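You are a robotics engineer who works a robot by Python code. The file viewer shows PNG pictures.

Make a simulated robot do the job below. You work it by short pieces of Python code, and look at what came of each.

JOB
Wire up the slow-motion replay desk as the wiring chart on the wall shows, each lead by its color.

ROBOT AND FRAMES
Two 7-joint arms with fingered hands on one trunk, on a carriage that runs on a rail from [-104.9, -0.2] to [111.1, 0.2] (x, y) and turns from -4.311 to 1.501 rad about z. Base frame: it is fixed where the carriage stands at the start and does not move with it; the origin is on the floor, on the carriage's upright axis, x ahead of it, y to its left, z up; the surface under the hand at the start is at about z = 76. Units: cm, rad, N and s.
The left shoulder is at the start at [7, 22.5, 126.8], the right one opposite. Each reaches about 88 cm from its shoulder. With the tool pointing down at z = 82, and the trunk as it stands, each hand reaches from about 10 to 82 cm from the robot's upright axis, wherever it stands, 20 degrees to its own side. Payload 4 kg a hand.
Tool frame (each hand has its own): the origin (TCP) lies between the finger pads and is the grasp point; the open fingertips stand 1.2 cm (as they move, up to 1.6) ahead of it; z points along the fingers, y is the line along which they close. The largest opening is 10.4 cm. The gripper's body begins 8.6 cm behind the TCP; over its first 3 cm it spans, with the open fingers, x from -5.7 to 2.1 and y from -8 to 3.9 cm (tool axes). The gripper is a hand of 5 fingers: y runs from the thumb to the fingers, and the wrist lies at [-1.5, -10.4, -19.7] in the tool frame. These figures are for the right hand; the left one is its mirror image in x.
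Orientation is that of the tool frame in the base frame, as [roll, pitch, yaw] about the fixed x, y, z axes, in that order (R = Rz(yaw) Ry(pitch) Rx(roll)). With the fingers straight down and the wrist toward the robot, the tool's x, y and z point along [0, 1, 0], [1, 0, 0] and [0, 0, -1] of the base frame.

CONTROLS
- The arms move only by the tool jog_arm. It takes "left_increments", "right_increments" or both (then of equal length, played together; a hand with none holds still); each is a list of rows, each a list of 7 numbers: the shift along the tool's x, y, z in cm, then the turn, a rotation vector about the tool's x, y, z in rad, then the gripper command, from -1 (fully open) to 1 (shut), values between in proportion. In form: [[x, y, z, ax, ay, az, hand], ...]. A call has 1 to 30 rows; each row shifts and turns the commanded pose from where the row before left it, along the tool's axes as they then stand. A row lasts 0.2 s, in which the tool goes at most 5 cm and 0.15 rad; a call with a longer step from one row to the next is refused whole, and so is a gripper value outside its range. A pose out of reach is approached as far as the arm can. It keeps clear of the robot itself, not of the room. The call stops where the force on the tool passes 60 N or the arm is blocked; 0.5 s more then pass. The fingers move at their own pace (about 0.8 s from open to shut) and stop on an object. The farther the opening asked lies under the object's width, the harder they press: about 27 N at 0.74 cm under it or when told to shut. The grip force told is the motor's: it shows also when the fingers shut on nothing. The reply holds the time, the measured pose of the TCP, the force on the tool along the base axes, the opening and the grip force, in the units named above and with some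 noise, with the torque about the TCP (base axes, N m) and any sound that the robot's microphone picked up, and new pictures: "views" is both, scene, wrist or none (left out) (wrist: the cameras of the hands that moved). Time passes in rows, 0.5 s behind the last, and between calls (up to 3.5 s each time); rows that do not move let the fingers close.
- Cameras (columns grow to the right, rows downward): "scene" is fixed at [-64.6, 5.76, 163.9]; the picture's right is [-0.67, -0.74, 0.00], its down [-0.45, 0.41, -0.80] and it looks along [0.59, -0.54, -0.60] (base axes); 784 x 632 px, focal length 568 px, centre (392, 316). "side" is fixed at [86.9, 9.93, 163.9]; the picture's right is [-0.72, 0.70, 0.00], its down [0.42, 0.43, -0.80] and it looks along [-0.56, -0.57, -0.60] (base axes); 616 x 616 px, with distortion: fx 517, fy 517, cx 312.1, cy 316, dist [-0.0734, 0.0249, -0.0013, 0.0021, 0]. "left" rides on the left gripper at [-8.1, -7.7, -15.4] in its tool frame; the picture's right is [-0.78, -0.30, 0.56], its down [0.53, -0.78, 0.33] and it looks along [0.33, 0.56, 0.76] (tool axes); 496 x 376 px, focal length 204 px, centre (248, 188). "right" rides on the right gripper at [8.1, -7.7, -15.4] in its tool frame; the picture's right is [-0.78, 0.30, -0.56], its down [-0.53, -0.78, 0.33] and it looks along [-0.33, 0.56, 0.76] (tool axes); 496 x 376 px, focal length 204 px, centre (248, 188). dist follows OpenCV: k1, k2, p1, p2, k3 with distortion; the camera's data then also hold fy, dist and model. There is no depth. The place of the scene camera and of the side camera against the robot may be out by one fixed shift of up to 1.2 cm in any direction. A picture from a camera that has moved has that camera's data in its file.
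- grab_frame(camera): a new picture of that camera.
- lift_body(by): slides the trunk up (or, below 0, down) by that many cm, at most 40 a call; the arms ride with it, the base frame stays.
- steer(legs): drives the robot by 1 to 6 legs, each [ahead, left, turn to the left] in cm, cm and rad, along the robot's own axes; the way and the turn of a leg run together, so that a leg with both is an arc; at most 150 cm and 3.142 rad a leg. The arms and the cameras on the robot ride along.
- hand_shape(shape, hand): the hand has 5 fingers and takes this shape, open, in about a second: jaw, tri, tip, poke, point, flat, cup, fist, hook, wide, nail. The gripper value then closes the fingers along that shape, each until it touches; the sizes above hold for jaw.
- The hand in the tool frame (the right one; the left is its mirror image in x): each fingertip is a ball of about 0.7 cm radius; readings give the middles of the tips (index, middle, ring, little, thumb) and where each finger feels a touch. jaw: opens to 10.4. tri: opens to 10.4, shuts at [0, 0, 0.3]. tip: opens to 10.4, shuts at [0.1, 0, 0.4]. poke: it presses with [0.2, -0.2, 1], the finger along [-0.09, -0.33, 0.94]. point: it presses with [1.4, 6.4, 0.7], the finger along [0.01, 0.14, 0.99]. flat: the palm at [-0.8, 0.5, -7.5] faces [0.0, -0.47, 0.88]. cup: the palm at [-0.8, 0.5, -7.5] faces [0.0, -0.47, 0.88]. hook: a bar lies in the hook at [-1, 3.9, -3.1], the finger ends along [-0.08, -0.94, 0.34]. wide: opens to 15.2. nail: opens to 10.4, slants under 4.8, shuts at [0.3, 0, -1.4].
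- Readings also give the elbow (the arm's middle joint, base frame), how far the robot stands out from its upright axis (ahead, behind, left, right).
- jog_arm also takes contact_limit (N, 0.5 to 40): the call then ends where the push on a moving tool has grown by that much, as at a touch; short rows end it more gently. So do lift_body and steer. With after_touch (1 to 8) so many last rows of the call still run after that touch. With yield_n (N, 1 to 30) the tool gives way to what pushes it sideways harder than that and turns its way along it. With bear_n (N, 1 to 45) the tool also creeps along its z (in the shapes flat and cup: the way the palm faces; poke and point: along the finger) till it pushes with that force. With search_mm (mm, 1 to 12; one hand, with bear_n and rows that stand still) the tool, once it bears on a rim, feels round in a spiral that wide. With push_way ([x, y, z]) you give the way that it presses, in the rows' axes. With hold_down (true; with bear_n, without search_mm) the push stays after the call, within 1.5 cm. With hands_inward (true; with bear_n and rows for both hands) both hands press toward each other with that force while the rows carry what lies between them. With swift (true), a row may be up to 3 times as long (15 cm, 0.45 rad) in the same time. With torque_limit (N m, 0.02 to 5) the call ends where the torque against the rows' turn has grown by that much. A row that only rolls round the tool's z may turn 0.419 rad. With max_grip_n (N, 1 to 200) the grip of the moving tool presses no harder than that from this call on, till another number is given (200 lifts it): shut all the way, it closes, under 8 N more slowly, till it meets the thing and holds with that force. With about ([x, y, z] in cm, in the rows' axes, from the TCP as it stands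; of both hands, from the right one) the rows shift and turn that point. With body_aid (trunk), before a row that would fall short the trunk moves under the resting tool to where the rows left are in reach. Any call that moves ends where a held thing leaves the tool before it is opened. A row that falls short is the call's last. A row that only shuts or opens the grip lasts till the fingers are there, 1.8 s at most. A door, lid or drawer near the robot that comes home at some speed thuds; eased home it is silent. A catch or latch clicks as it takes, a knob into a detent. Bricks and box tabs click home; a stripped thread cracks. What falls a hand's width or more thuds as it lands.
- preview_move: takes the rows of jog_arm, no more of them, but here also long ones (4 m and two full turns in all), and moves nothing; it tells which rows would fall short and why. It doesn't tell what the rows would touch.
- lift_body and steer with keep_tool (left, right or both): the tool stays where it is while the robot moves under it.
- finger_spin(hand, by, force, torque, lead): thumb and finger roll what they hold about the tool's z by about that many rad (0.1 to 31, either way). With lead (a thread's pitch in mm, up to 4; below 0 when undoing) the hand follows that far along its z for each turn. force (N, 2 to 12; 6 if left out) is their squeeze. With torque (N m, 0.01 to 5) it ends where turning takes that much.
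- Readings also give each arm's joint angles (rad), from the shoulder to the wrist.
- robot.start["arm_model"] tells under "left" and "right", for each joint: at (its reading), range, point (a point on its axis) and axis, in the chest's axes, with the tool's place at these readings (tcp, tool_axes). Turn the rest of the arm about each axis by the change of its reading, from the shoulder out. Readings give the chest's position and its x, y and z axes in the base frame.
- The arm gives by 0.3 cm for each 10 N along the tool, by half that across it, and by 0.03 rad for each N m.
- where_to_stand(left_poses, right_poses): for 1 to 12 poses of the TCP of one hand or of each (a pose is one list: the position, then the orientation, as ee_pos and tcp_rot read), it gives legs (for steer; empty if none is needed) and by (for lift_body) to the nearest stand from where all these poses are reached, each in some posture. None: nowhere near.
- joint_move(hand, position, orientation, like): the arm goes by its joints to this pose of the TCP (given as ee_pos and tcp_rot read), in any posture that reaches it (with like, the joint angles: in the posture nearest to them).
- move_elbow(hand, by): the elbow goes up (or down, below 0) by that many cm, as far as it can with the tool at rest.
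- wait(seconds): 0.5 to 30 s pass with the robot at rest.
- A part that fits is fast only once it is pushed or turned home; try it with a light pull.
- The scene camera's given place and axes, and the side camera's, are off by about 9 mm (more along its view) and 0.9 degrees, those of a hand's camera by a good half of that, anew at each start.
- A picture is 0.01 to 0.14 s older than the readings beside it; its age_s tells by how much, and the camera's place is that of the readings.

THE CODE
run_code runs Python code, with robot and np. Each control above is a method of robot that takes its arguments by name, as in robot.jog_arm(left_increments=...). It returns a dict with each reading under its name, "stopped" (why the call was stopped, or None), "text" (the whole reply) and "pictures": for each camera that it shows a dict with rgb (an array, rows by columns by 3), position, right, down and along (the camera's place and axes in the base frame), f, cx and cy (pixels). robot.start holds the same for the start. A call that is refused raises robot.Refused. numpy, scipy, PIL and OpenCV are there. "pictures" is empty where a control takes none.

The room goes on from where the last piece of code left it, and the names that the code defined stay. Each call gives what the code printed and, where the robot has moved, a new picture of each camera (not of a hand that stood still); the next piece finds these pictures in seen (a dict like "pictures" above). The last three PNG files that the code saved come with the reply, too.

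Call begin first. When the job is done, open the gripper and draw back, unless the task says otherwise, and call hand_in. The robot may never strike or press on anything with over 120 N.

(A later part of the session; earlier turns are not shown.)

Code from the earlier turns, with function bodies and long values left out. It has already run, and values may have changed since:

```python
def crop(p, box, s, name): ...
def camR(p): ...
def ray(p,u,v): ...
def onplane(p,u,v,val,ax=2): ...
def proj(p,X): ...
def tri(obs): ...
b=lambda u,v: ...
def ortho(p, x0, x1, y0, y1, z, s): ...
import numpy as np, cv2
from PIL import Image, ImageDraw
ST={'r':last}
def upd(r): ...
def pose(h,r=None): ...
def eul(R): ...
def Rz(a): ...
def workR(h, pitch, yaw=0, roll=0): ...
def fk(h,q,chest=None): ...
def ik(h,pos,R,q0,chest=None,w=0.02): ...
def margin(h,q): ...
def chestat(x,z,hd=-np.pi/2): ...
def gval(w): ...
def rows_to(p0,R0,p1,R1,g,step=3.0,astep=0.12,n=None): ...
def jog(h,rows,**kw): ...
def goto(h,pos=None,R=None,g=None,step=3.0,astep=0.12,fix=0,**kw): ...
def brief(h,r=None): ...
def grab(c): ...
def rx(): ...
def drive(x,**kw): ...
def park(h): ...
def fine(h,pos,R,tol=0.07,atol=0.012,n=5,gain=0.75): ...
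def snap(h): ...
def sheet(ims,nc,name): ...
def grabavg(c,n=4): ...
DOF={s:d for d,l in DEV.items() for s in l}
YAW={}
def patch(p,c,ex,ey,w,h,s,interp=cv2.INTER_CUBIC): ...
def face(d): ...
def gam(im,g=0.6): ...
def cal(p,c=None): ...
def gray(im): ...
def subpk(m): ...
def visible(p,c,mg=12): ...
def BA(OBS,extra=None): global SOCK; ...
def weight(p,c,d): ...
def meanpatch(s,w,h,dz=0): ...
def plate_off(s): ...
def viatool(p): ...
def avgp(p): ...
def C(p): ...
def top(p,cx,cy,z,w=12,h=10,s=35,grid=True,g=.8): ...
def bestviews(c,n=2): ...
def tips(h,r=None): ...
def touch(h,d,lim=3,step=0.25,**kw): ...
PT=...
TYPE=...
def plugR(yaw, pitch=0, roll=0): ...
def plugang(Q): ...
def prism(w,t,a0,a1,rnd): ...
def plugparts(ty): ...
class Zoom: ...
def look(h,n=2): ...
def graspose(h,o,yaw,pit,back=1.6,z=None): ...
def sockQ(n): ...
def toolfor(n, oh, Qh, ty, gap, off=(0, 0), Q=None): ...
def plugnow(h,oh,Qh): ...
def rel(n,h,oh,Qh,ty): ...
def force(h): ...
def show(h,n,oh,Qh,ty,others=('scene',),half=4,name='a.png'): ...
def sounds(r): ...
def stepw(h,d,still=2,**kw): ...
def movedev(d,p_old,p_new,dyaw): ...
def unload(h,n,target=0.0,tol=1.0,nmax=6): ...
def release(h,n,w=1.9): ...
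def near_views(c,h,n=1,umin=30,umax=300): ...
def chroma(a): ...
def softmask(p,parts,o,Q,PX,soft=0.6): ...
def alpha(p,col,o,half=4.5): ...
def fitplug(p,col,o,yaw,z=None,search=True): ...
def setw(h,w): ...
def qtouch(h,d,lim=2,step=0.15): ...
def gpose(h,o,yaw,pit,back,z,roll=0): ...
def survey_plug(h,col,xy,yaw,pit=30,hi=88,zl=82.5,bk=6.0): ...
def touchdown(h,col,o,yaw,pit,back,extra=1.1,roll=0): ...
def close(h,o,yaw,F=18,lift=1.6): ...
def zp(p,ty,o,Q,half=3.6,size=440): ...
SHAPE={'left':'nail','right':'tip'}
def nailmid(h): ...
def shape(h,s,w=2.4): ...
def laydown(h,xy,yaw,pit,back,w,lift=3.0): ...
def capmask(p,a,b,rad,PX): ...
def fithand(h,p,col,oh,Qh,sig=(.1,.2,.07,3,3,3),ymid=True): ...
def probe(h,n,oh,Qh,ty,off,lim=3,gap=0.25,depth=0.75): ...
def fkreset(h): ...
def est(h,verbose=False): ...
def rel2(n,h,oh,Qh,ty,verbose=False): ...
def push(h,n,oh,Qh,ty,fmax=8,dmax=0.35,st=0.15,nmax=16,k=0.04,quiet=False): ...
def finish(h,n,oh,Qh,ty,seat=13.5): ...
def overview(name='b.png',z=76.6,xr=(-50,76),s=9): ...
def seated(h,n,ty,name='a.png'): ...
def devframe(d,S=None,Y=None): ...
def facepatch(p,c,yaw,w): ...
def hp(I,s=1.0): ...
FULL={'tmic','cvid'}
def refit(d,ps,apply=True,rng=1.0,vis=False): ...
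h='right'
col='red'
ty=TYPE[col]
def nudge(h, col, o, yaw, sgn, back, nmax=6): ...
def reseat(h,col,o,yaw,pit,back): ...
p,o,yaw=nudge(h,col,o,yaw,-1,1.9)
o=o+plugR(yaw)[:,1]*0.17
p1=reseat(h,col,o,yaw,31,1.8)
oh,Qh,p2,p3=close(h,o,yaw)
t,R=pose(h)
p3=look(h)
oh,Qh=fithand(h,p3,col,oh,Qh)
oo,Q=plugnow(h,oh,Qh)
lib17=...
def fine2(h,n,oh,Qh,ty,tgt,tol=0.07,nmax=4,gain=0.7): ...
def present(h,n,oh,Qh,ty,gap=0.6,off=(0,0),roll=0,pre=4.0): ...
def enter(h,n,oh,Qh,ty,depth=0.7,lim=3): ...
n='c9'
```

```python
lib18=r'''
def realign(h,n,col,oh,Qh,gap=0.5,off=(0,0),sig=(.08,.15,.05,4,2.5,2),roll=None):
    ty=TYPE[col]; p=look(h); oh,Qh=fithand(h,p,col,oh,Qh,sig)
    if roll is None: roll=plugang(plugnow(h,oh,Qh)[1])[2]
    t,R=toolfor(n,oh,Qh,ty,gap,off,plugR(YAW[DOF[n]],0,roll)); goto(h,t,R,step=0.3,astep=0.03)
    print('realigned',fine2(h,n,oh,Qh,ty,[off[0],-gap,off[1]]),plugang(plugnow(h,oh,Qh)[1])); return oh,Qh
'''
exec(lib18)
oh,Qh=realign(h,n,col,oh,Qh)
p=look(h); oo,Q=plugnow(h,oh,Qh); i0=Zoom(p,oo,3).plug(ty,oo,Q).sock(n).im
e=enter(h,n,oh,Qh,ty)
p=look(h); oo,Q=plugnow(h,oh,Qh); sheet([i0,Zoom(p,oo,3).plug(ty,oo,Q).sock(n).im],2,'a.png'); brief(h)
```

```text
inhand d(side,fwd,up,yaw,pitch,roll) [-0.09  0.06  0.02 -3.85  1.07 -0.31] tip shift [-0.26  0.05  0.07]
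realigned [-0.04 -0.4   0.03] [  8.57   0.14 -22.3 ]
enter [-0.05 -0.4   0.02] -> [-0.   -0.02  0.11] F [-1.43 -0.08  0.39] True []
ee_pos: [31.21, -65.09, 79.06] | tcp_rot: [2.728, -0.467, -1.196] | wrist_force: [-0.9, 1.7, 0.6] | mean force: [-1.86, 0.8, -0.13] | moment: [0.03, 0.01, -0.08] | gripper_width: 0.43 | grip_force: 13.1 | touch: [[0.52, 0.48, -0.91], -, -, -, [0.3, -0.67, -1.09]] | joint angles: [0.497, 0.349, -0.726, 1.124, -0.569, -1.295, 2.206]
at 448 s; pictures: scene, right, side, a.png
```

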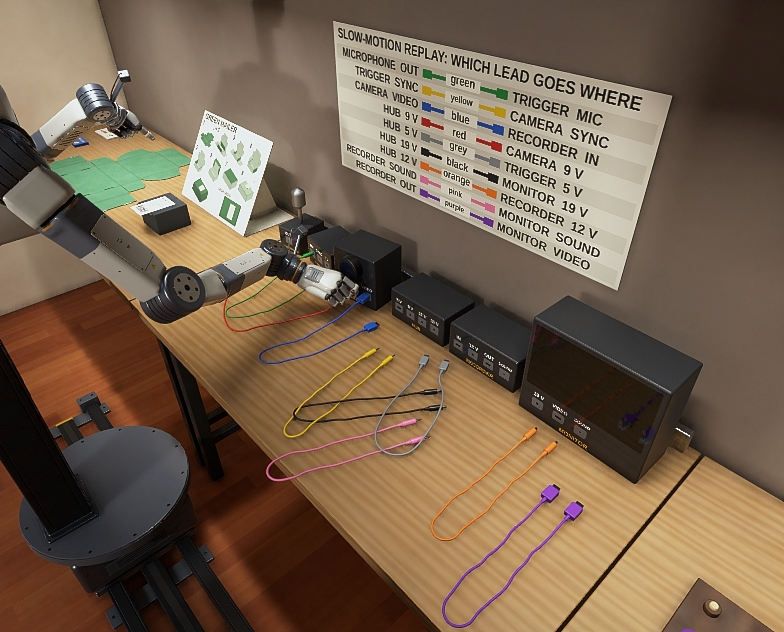

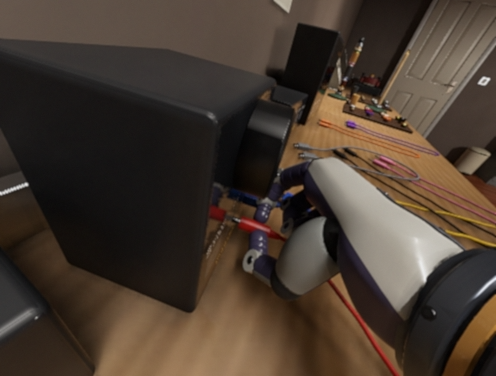

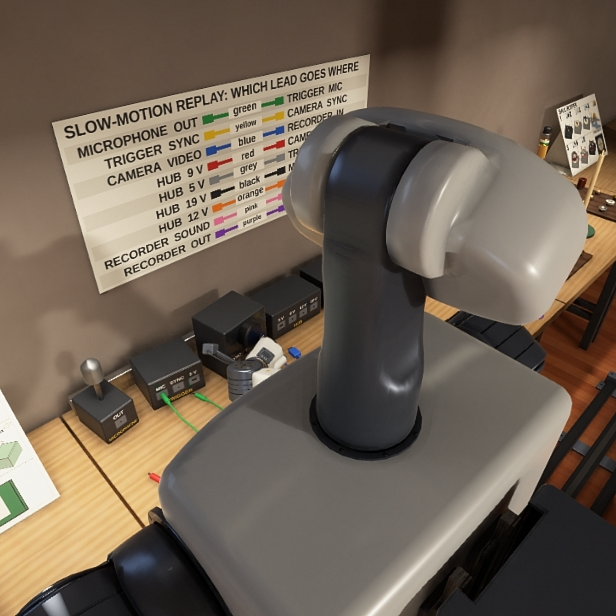

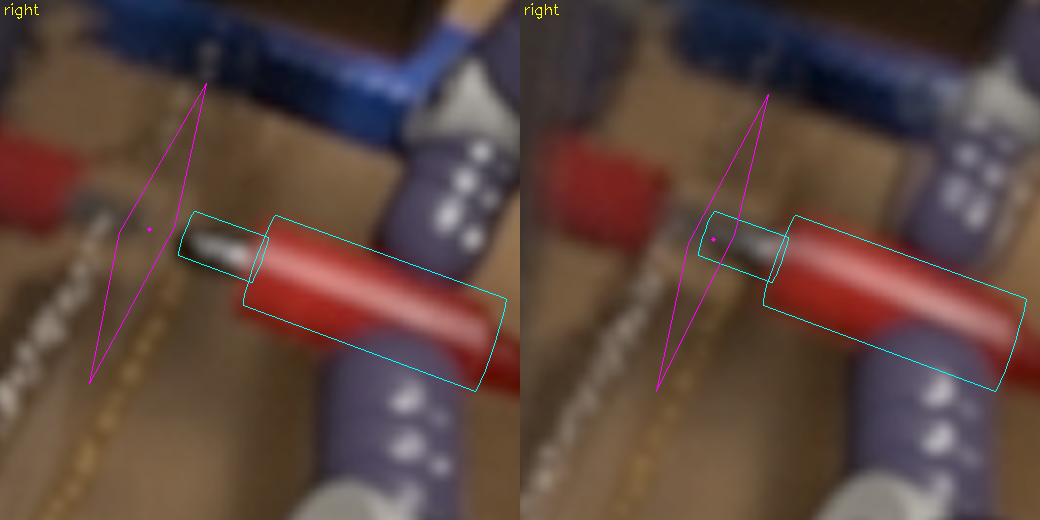

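```python
snd=push(h,n,oh,Qh,ty,fmax=16,dmax=0.7,nmax=16)
p=look(h); oo,Q=plugnow(h,oh,Qh); sheet([Zoom(p,oo,4).plug(ty,oo,Q).sock(n).im],1,'a.png'); brief(h)
```

```text
[0.08 0.12 0.10|-1.5 -2.7 -0.1] [-0.02 0.16 0.02|-1.0 -3.8 0.3] [-0.08 0.23 0.04|-0.9 -5.4 0.0] [-0.13 0.34 0.00|-1.1 -7.0 0.1] [-0.14 0.41 -0.01|-0.3 -8.7 -0.5] [-0.16 0.44 -0.07|-0.3 -10.7 -0.2] [-0.09 0.50 -0.05|-1.0 -12.1 0.0] [-0.20 0.60 -0.18|-0.3 -15.7 -0.3] [-0.22 0.64 -0.21|-1.2 -16.2 0.1] w 0.51 17.6
ee_pos: [30.89, -65.65, 78.67] | tcp_rot: [2.727, -0.465, -1.198] | wrist_force: [-3.9, 16.4, 0.9] | mean force: [-3.5, 16.04, -0.12] | moment: [-0.17, -0.04, 0.06] | gripper_width: 0.51 | grip_force: 18.3 | touch: [[0.31, 0.46, -1.08], -, -, -, [0.19, -0.67, -1.24]] | joint angles: [0.52, 0.332, -0.726, 1.07, -0.572, -1.272, 2.21]
at 457 s; pictures: scene, right, side, a.png
```

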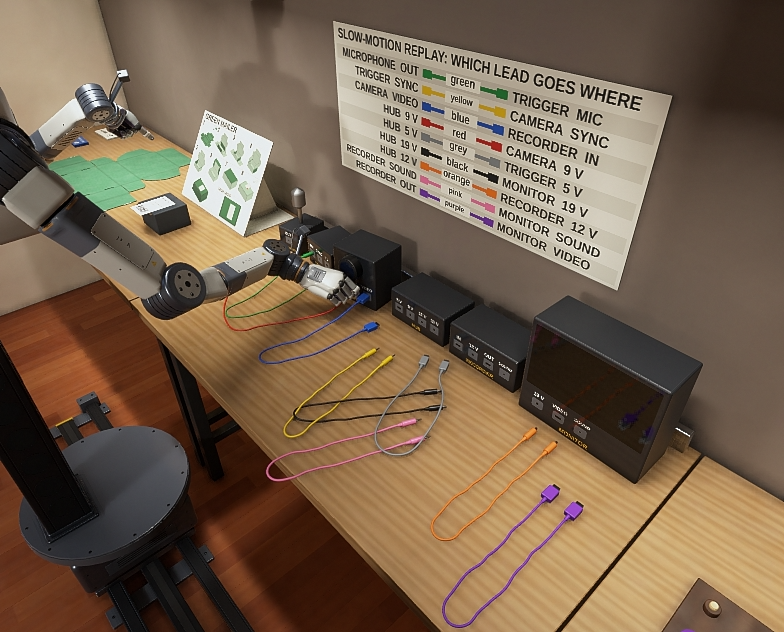

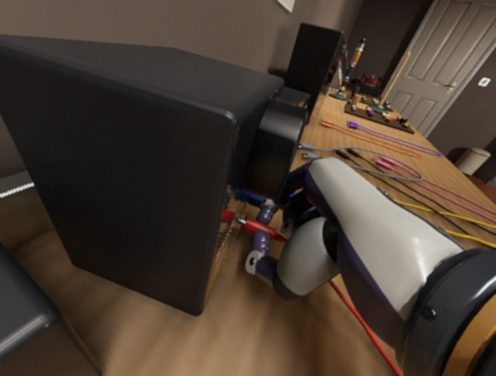

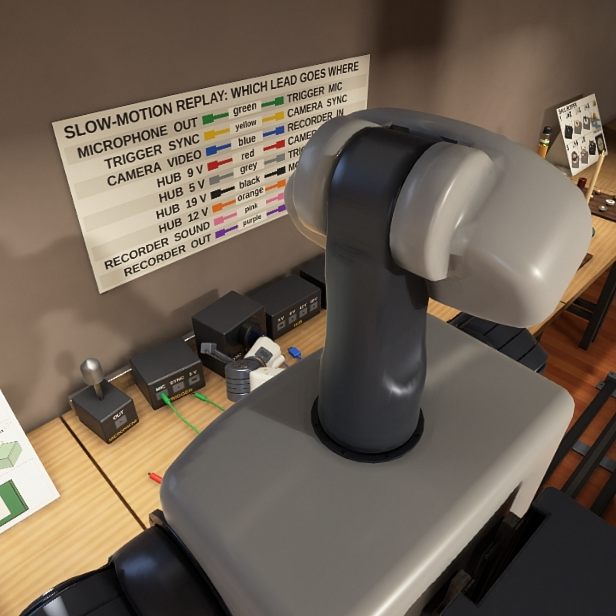

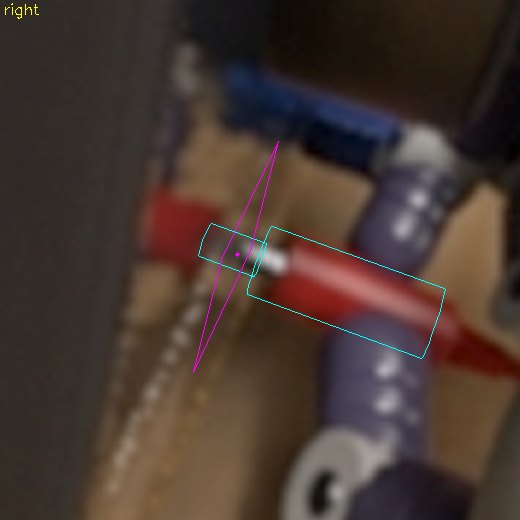

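```python
Qs=sockQ(n)
for d in ([0,-0.25,0.1],[0,0,0.12],[0,0,0.12],[0,0,0.1]):
    r=stepw(h,Qs@np.array(d),3); print(rel2(n,h,oh,Qh,ty),Qs.T@force(h),sounds(r))
    if sounds(r): break
p=look(h); oo,Q=plugnow(h,oh,Qh); sheet([Zoom(p,oo,4).plug(ty,oo,Q).sock(n).im],1,'a.png'); brief(h)
```

```text
[-0.22  0.59 -0.05] [ -0.88 -12.18  -0.52] []
[-0.17  0.58 -0.03] [ -1.46 -12.26  -1.94] []
[-0.21  0.63  0.12] [ -0.71 -10.67  -1.81] []
[-0.25  0.66  0.13] [ -0.28 -10.96  -2.29] []
ee_pos: [30.91, -65.75, 78.98] | tcp_rot: [2.73, -0.463, -1.195] | wrist_force: [-1.7, 11.0, -2.0] | mean force: [-1.85, 10.61, -2.56] | moment: [-0.07, -0.01, 0.12] | gripper_width: 0.49 | grip_force: 18.1 | touch: [[0.48, 0.37, -0.9], -, -, -, [0.46, -0.68, -1.06]] | joint angles: [0.517, 0.339, -0.721, 1.091, -0.567, -1.279, 2.196]
at 461 s; pictures: scene, right, side, a.png
```

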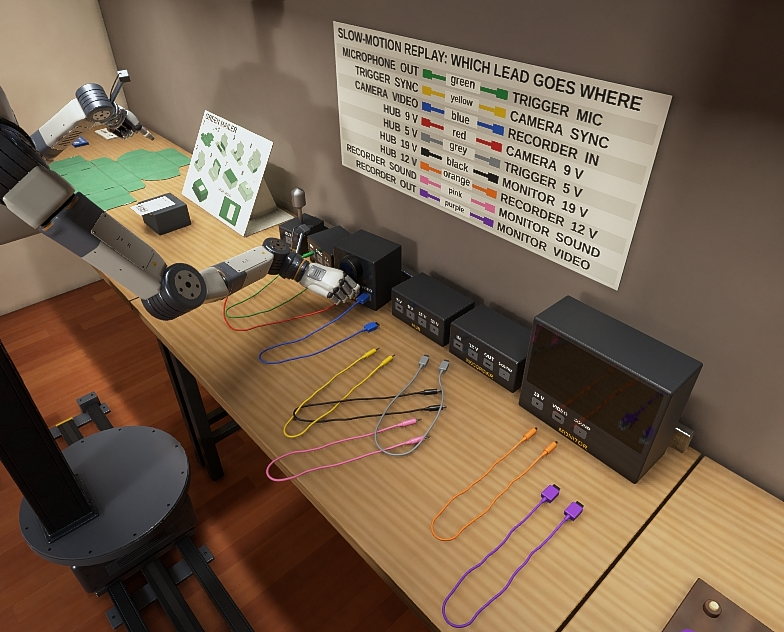

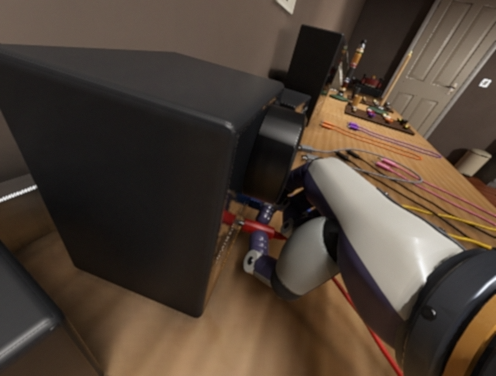

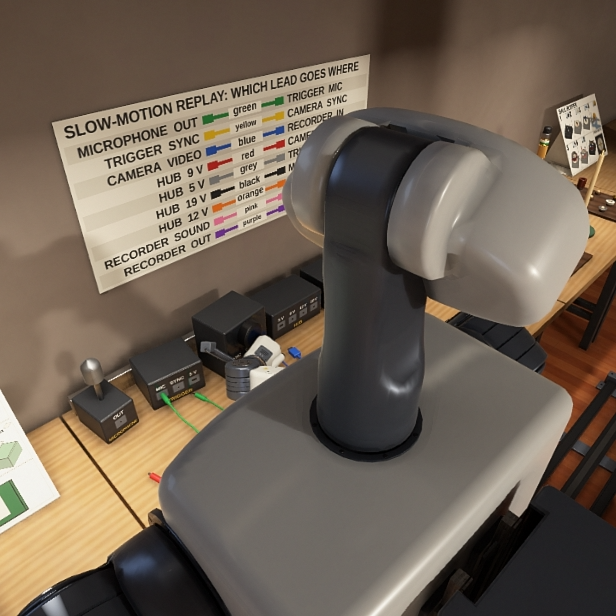

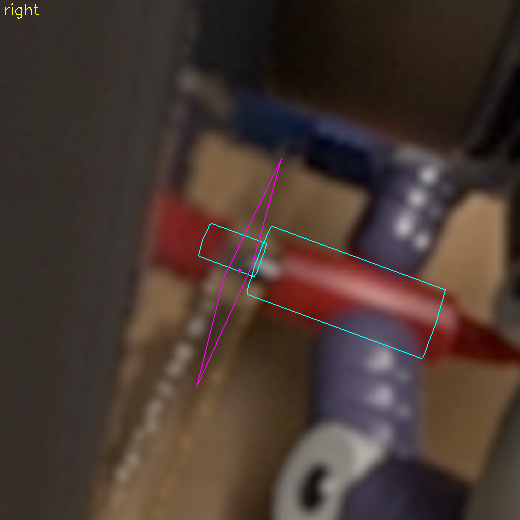

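```python
snd=push(h,n,oh,Qh,ty,fmax=19,dmax=0.9,nmax=10,k=0.02)
p=look(h); oo,Q=plugnow(h,oh,Qh); sheet([Zoom(p,oo,4).plug(ty,oo,Q).sock(n).im],1,'a.png'); brief(h)
```

```text
[-0.19 0.72 0.10|0.1 -11.4 -1.2] [-0.21 0.85 0.10|0.9 -9.2 -1.6] [-0.16 0.96 0.11|1.0 -9.0 -1.8]['heard: snap'] w 0.51 18.0
ee_pos: [30.98, -65.98, 79.03] | tcp_rot: [2.728, -0.463, -1.194] | wrist_force: [-0.2, 9.4, -1.5] | mean force: [-0.79, 8.87, -1.69] | moment: [-0.09, 0.03, 0.06] | gripper_width: 0.51 | grip_force: 17.8 | touch: [[0.46, 0.38, -0.88], -, -, -, [0.51, -0.74, -1.07]] | joint angles: [0.527, 0.33, -0.721, 1.072, -0.571, -1.271, 2.197]
at 465 s; pictures: scene, right, side, a.png
```

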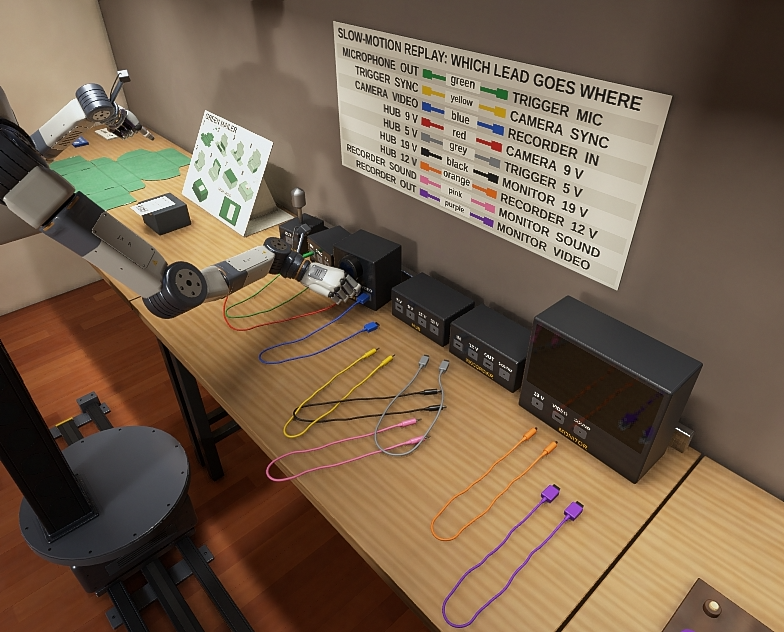

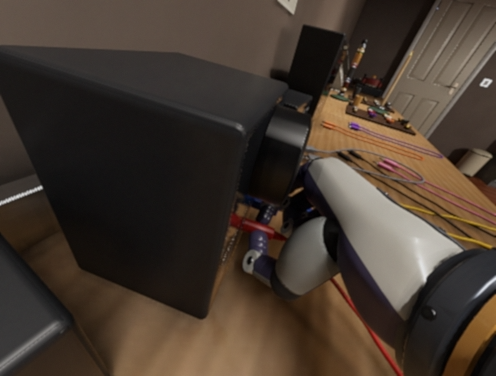

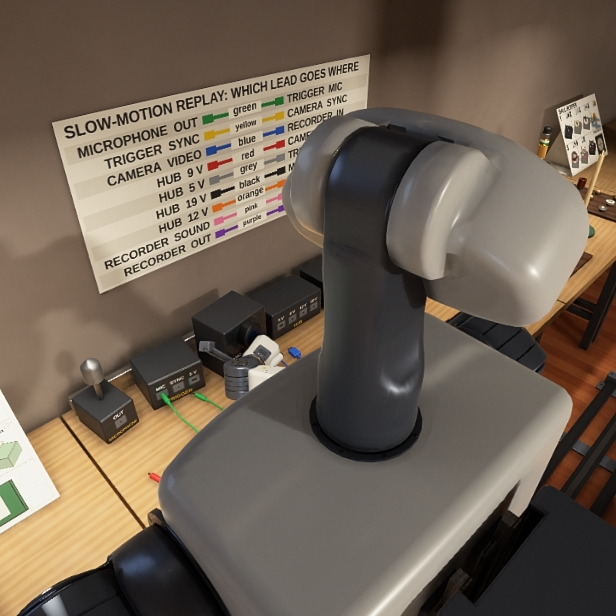

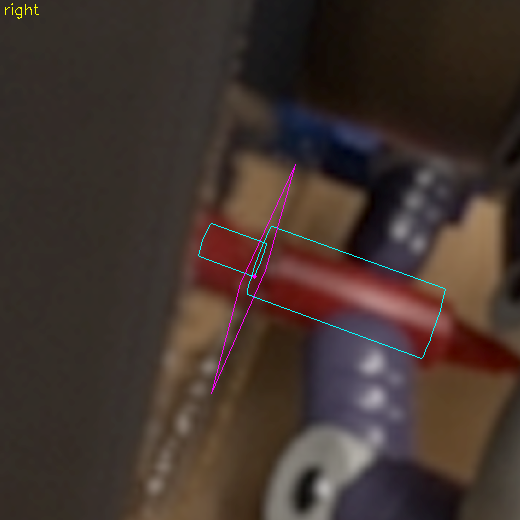

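```python
lib19=r'''
def release(h,n,w=1.9):
    Qs=sockQ(n); setw(h,w); p,R=pose(h); up=np.cross(Qs[:,1],R[:,1]); up=up*np.sign(up[2])
    bk=1.5 if DOF[n]=='cam' else 0.8
    r=goto(h,p+up*1.6-Qs[:,1]*bk,R,step=0.5,contact_limit=6)
    if r['stopped']: brief(h); return
    p,R=pose(h); goto(h,p+[0,0,3.5]-Qs[:,1]*6,R,step=2); FULL.add(n)
'''
exec(lib19)
finish(h,n,oh,Qh,ty,seat=12.5)
goto(h,[32,-56,88],workR(h,45,15)); p=seated(h,n,ty); refit('cam',[p],False)
```

```text
[-0.18 1.00 0.08|1.2 -10.5 -0.7] [-0.18 1.11 0.12|0.2 -14.2 -0.6] w 0.54 17.7
pull test [0.58 2.11 0.3 ] moved -0.02 depth 0.92 [] [0.06 1.04 0.87]
refit cam dx,dy [-0.02  0.07] dyaw -0.08 ncc [0.81]
at 483 s; pictures: scene, right, side, a.png
```

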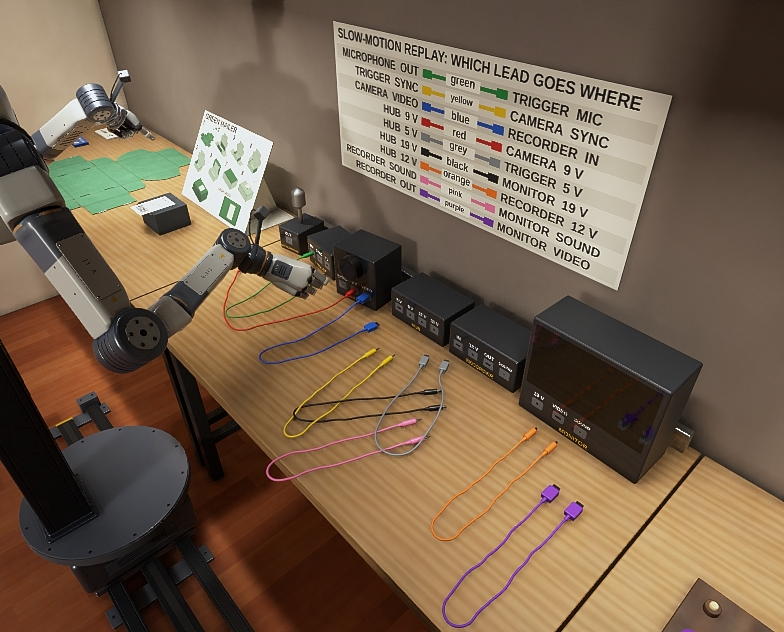

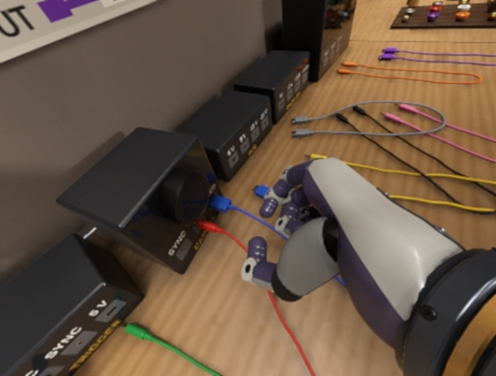

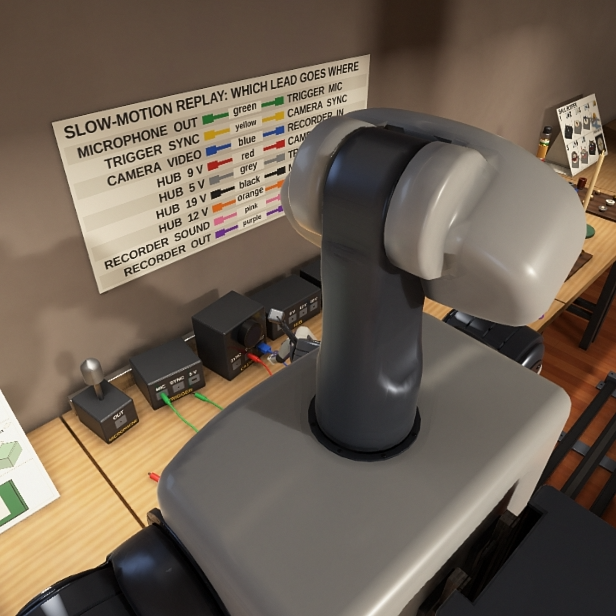

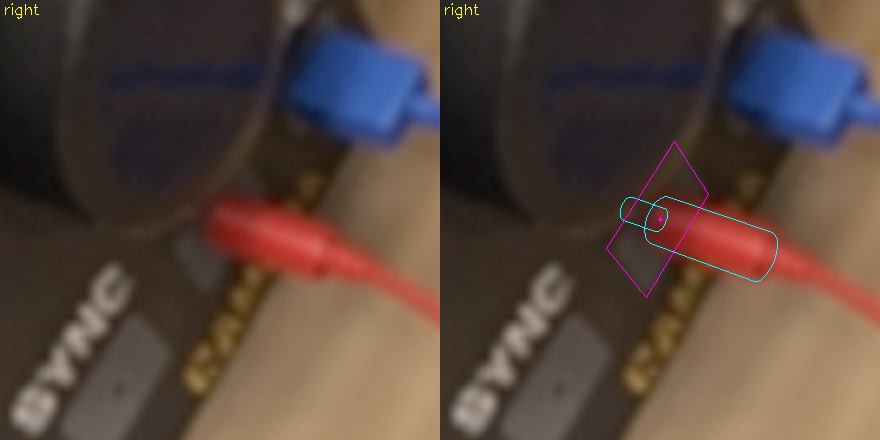

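```python
park('right'); drive(-10)
def overview(name='b.png',z=76.6,xr=(-50,76),s=9,cams=('scene','side')):
    o=[]
    for c in cams:
        p=cal(grabavg(c,2)); o.append(top(p,(xr[0]+xr[1])/2,-48,z,xr[1]-xr[0],54,s,grid=False,g=.9))
    for im in o:
        for x in range(int(xr[0])//10*10+10,int(xr[1]),10):
            u=int((xr[1]-x)*s); cv2.putText(im,str(x),(u-8,im.shape[0]-4),0,.4,(255,255,255))
            for y in range(-70,-21,10): cv2.circle(im,(u,int((y+75)*s)),1,(0,255,255),-1)
        for y in range(-70,-21,10): cv2.putText(im,str(y),(0,int((y+75)*s)+4),0,.4,(255,255,255))
    Image.fromarray(np.vstack(o)).save(name)
overview(xr=(0,76),s=11,cams=('side',))
```

```text
goto off by 0.43 0.009
at 490 s; pictures: scene, right, left, side, b.png
```

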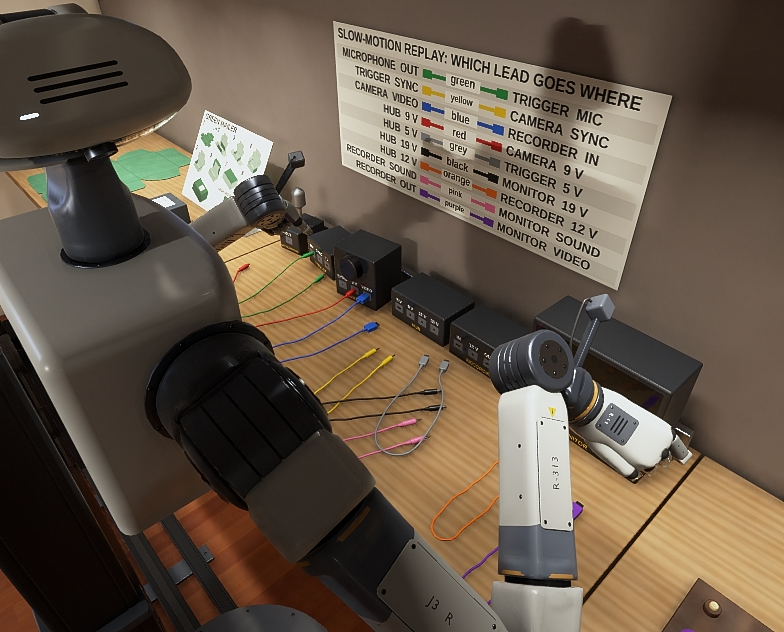

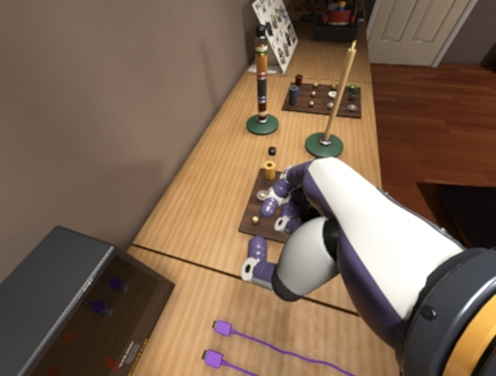

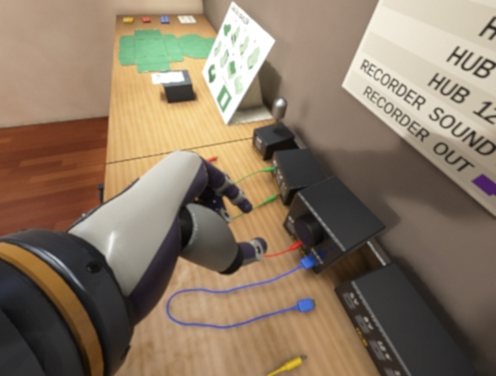

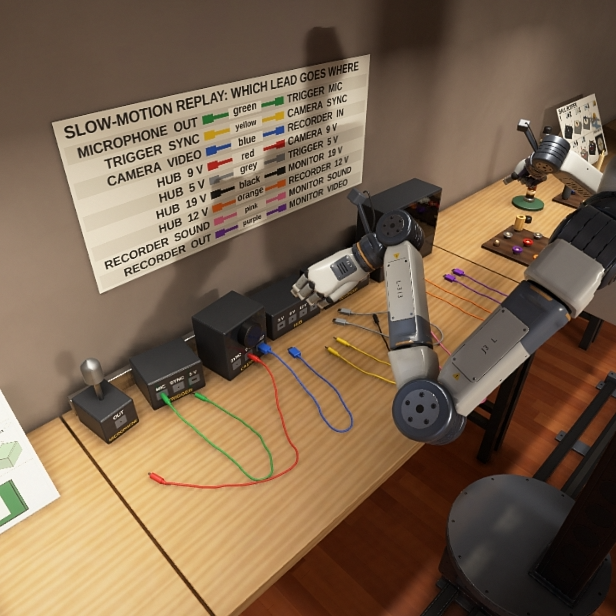

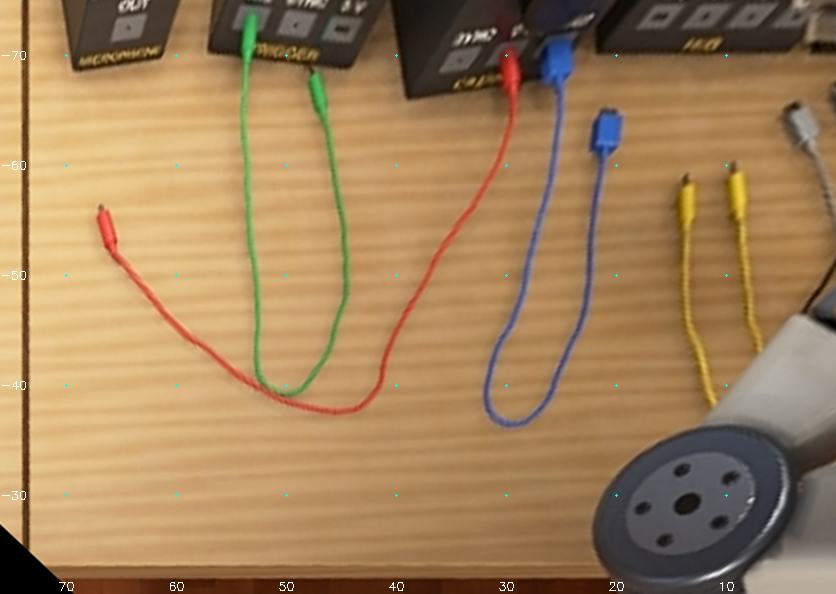

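```python
Lc=cal(dict(seen['left'],cam='left')); Sc=cal(dict(seen['scene'],cam='scene'))
print('card',tri([(Lc,275,31),(Sc,273,142)]),tri([(Lc,228,123),(Sc,248,235)]))
lib20=r'''
def sweep(h,a,b,yaw=0,pit=25,hi=86,clear=0.12):
    setw(h,0.3); R=workR(h,pit,yaw); m=R@nailmid(h); p0,R0=pose(h)
    if p0[2]<hi: goto(h,[p0[0],p0[1],hi],R0)
    goto(h,np.r_[a,hi]-m,R); goto(h,np.r_[a,78.3]-m,R,step=1.5)
    r=qtouch(h,[0,0,-2]); z=tips(h)[[0,4],2]; stepw(h,[0,0,clear],0)
    r=qtouch(h,np.r_[np.array(b)-np.array(a),0],lim=6,step=0.5); print('sweep z',z,r['stopped'])
    d=np.array(a,float)-b; stepw(h,np.r_[d/np.linalg.norm(d)*0.4,0.3],0); goto(h,pose(h)[0]+[0,0,5],None,step=1.5)
'''
exec(lib20)
drive(33); sweep('left',(63.3,-54.5),(69.3,-50.5),yaw=20)
park('left'); drive(79)
h='right'; col='green'; ty=TYPE[col]
p,o,yaw,s=survey_plug(h,col,(47.4,-67.7),12,30)
sheet([zp(p,ty,o,plugR(yaw))],1,'a.png')
```

```text
card (array([ 65.74, -69.4 , 109.51]), [0.33, 0.33]) (array([ 80.88, -64.13,  77.61]), [0.45, 0.45])
sweep z [76.91 76.9 ] None
goto off by 0.51 0.002
goto off by 0.48 0.004
fit [ 47.36 -68.09  76.45] 14.6 0.94
at 516 s; pictures: scene, right, left, side, a.png
```

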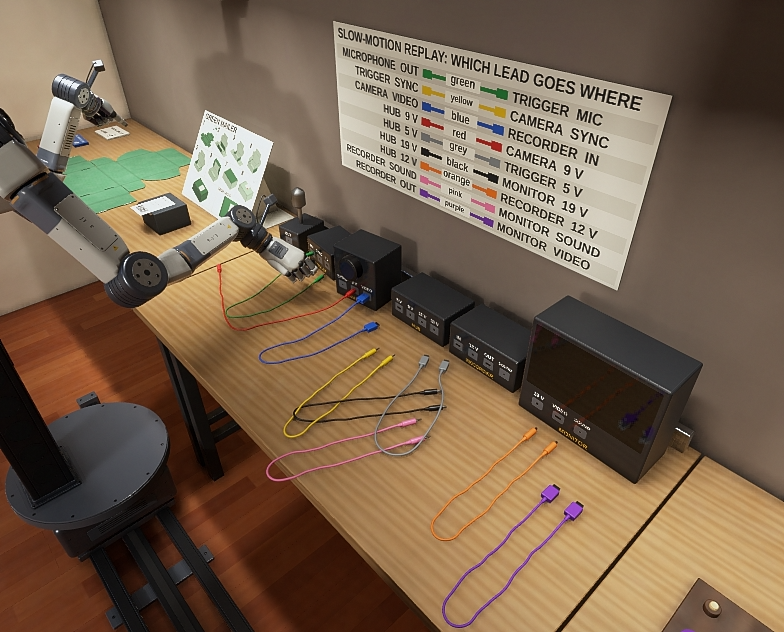

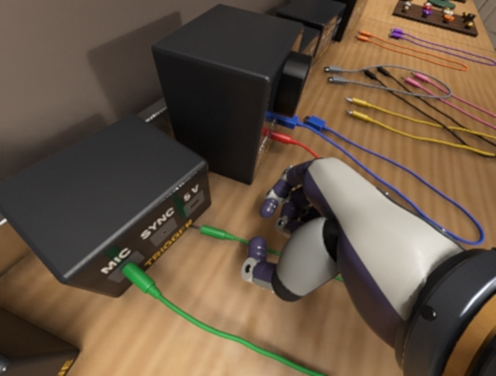

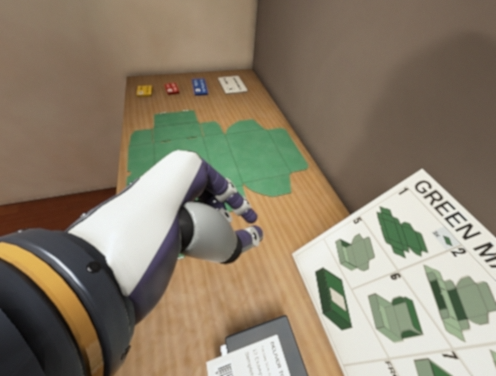

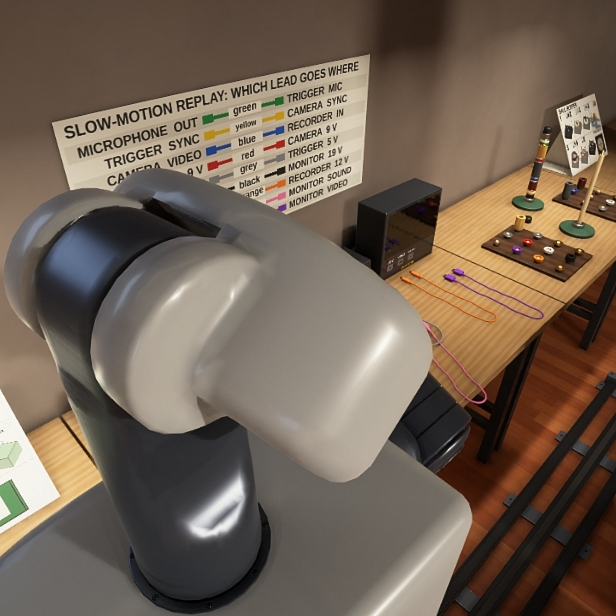

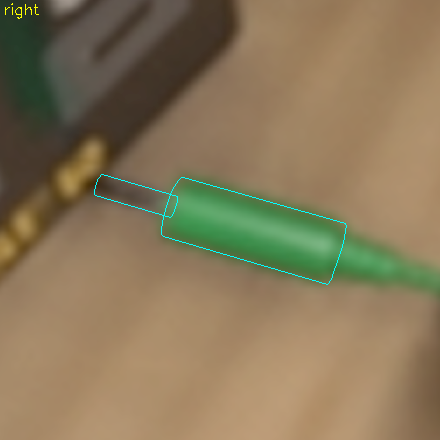

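```python
lib21=r'''
def pick(h,col,o,yaw,pit,back,extra=0.9,F=18):
    ty=TYPE[col]; p1=touchdown(h,col,o,yaw,pit,back,extra); z=tips(h)[[0,4],2]
    if z.mean()>(77.06 if SHAPE[h]=='nail' else 77.12):
        print('TIPS HIGH'); sheet([zp(p1,ty,o,plugR(yaw),5)],1,'a.png'); return None
    return grip(h,col,o,yaw,p1,F)
def grip(h,col,o,yaw,p1,F=18):
    ty=TYPE[col]; oh,Qh,p2,p3=close(h,o,yaw,F)
    oh,Qh=fithand(h,p3,col,oh,Qh); oo,Q=plugnow(h,oh,Qh)
    sheet([zp(p1,ty,o,plugR(yaw),size=360),zp(p3,ty,oo,Q,size=360)],2,'a.png'); return oh,Qh
'''
exec(lib21)
res=pick(h,col,o,yaw,30,1.7)
```

```text
touch True None tips rel [[-1.71, -1.86, 0.33], [1.83, -1.81, 0.4]] z [76.78 76.85] q [0.513, 0.387, -0.634, 1.079, -0.194, -1.045, 2.103]
shut w 0.8 5.1 [[0.15, 0.76, -1.05], None, None, None, [0.1, -0.68, -1.37]]
held w 0.48 8.2 [[0.36, 0.42, -1.08], None, None, None, [0.36, -0.72, -1.1]] [0.5, 0.77, -1.3] [0.32, -1.23, -1.45]
inhand d(side,fwd,up,yaw,pitch,roll) [ 0.17 -0.02 -0.04  1.95 -0.54 -0.2 ] tip shift [ 0.27 -0.02 -0.07]
at 529 s; pictures: scene, right, side, a.png
```

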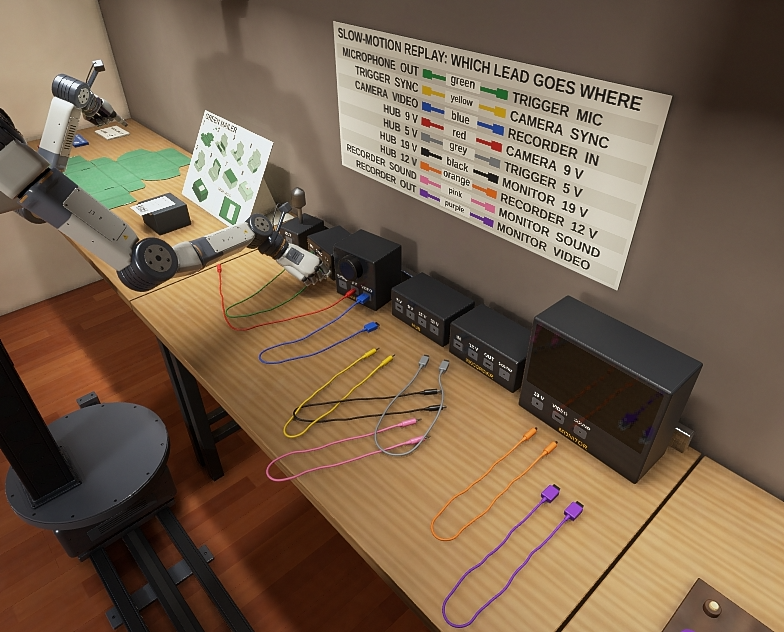

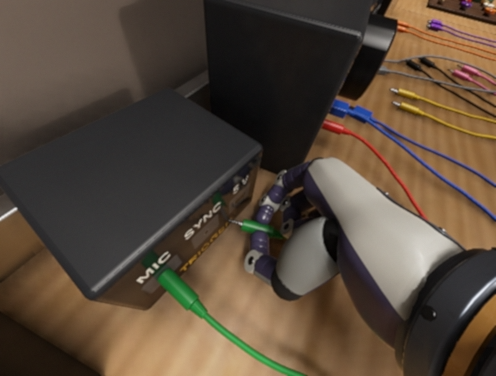

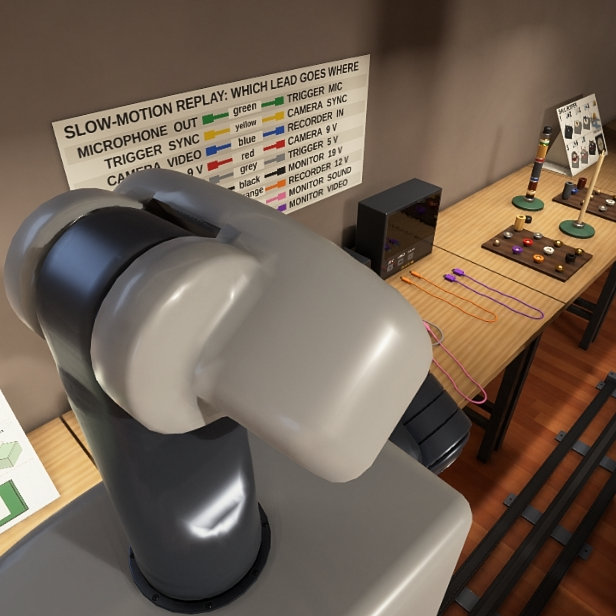

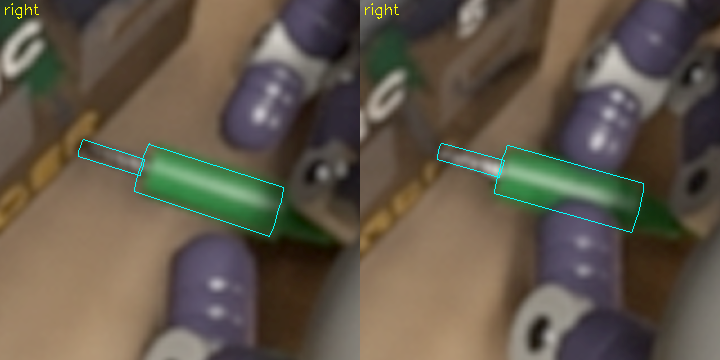

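```python
oh,Qh=res; n='mic'
t,R=pose(h); goto(h,t+[-0.5,3,2],R,step=1); goto(h,[t[0],-61,86],R,step=1)
r=drive(95); p3=look(h); refit('mic',[p3],False)
ok=present(h,n,oh,Qh,ty,off=(0,0.03))
if ok:
    oh,Qh=realign(h,n,col,oh,Qh,off=(0,0.03))
    p=look(h); oo,Q=plugnow(h,oh,Qh); i0=Zoom(p,oo,3,400).plug(ty,oo,Q).sock(n).im
    e=enter(h,n,oh,Qh,ty)
    p=look(h); oo,Q=plugnow(h,oh,Qh); sheet([i0,Zoom(p,oo,3,400).plug(ty,oo,Q).sock(n).im],2,'a.png')
```

```text
refit mic dx,dy [-0.01 -0.1 ] dyaw -0.02 ncc [0.92]
presented [-0.07 -0.73  0.02] [ 8.61  0.09 -0.07] q [0.511, 0.312, -0.602, 1.185, -0.276, -1.281, 2.183] [[0.24, 0.26, -1.15], None, None, None, [0.3, -0.72, -1.25]]
inhand d(side,fwd,up,yaw,pitch,roll) [ 0.09  0.05 -0.03 -2.47  0.67 -0.09] tip shift [-0.04  0.04  0.01]
realigned [-0.03 -0.54  0.08] [ 8.57 -0.04 -0.19]
enter [ 0.03 -0.64  0.07] -> [-0.14  0.32  0.04] F [-0.69 -1.78 -0.55] True []
at 547 s; pictures: scene, right, left, side, a.png
```

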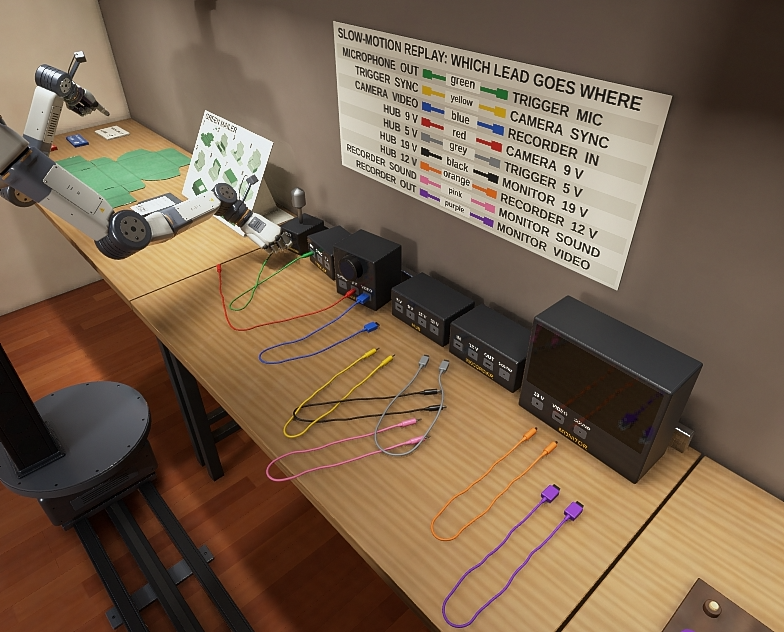

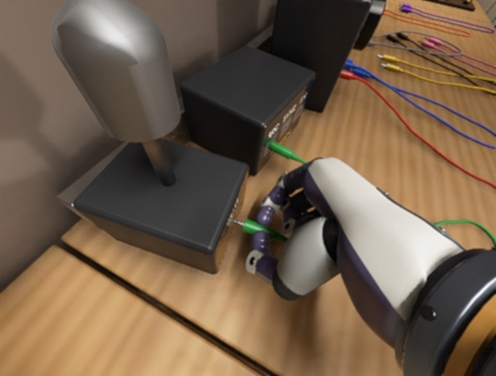

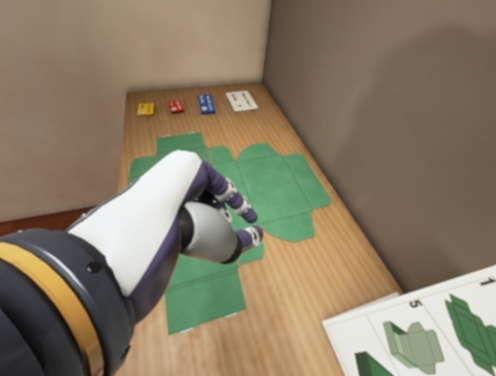

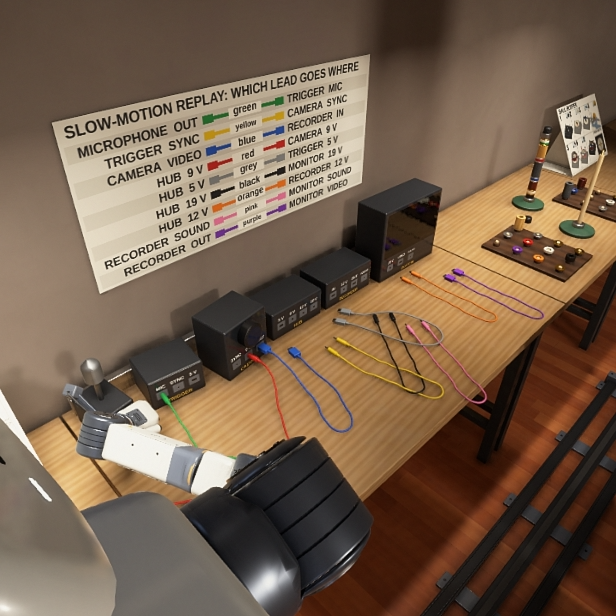

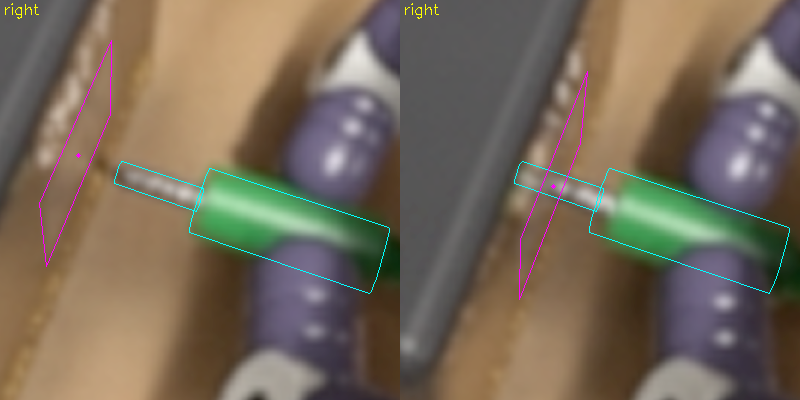

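```python
lib22=r'''
def push2(h,n,oh,Qh,ty,fhold=12.5,nmax=20,x0=0,z0=0.03,cz=0.012,dmax=0.9,st=0.16,wig=True,kpx=0.15):
    Qs=sockQ(n); F=Qs.T@force(h); e=rel2(n,h,oh,Qh,ty); log=[]; s=[]; stall=0
    W=[(0,.15),(0,.28),(.16,.15),(-.16,.15),(0,-.12),(.16,-.05),(-.16,-.05),(0,.35),(.28,.1),(-.28,.1),(0,-.25)]; w=(0,0)
    for i in range(nmax):
        fa=-F[1]
        if fa>fhold-1.0:
            if not wig: break
            if stall>=2*len(W): break
            w=W[stall//2]; stall+=1
        lat=np.sign(F)*np.maximum(abs(F)-0.4,0); kx=kpx if w==(0,0) else 0.5
        d=np.array([kx*(x0+w[0]-e[0])+0.035*lat[0],0,0.5*(z0+cz*max(fa,0)+w[1]-e[2])+0.02*lat[2]]); d=np.clip(d,-.13,.13)
        d[1]=np.clip((fhold+0.5-fa)*0.05,-.1,st) if max(abs(F[0]),abs(F[2]))<3.5 else 0
        r=stepw(h,Qs@d,3); F=Qs.T@force(h); s=sounds(r); e=rel2(n,h,oh,Qh,ty)
        log.append('[%.2f %.2f %.2f|%.1f %.1f %.1f]%s'%(*e,*F,s if s else ''))
        if r['stopped'] or s or e[1]>PT[ty]['pl']+dmax or -F[1]>fhold+8: break
    print(' '.join(log),'w',ST['r'][h+'_gripper_width'],ST['r'][h+'_grip_force'])
    return s
def zin(h,n,oh,Qh,ty,half=3.5,size=400):
    p=look(h); oo,Q=plugnow(h,oh,Qh); return Zoom(p,oo,half,size).plug(ty,oo,Q).sock(n).im
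'''
exec(lib22)
s=push2(h,n,oh,Qh,ty,fhold=10,nmax=22,dmax=2.2,wig=False,kpx=0.0,st=0.2)
p=look(h); sheet([zin(h,n,oh,Qh,ty),top(p,65,-75,83.4,16,16,25,g=.6)],2,'a.png')
```

```text
[-0.05 0.55 0.02|0.2 -2.6 0.0] [-0.05 0.51 0.03|1.3 -5.9 -0.0] [-0.06 0.70 0.02|0.5 -9.2 -0.0] w 0.39 17.8
at 552 s; pictures: scene, side, a.png
```

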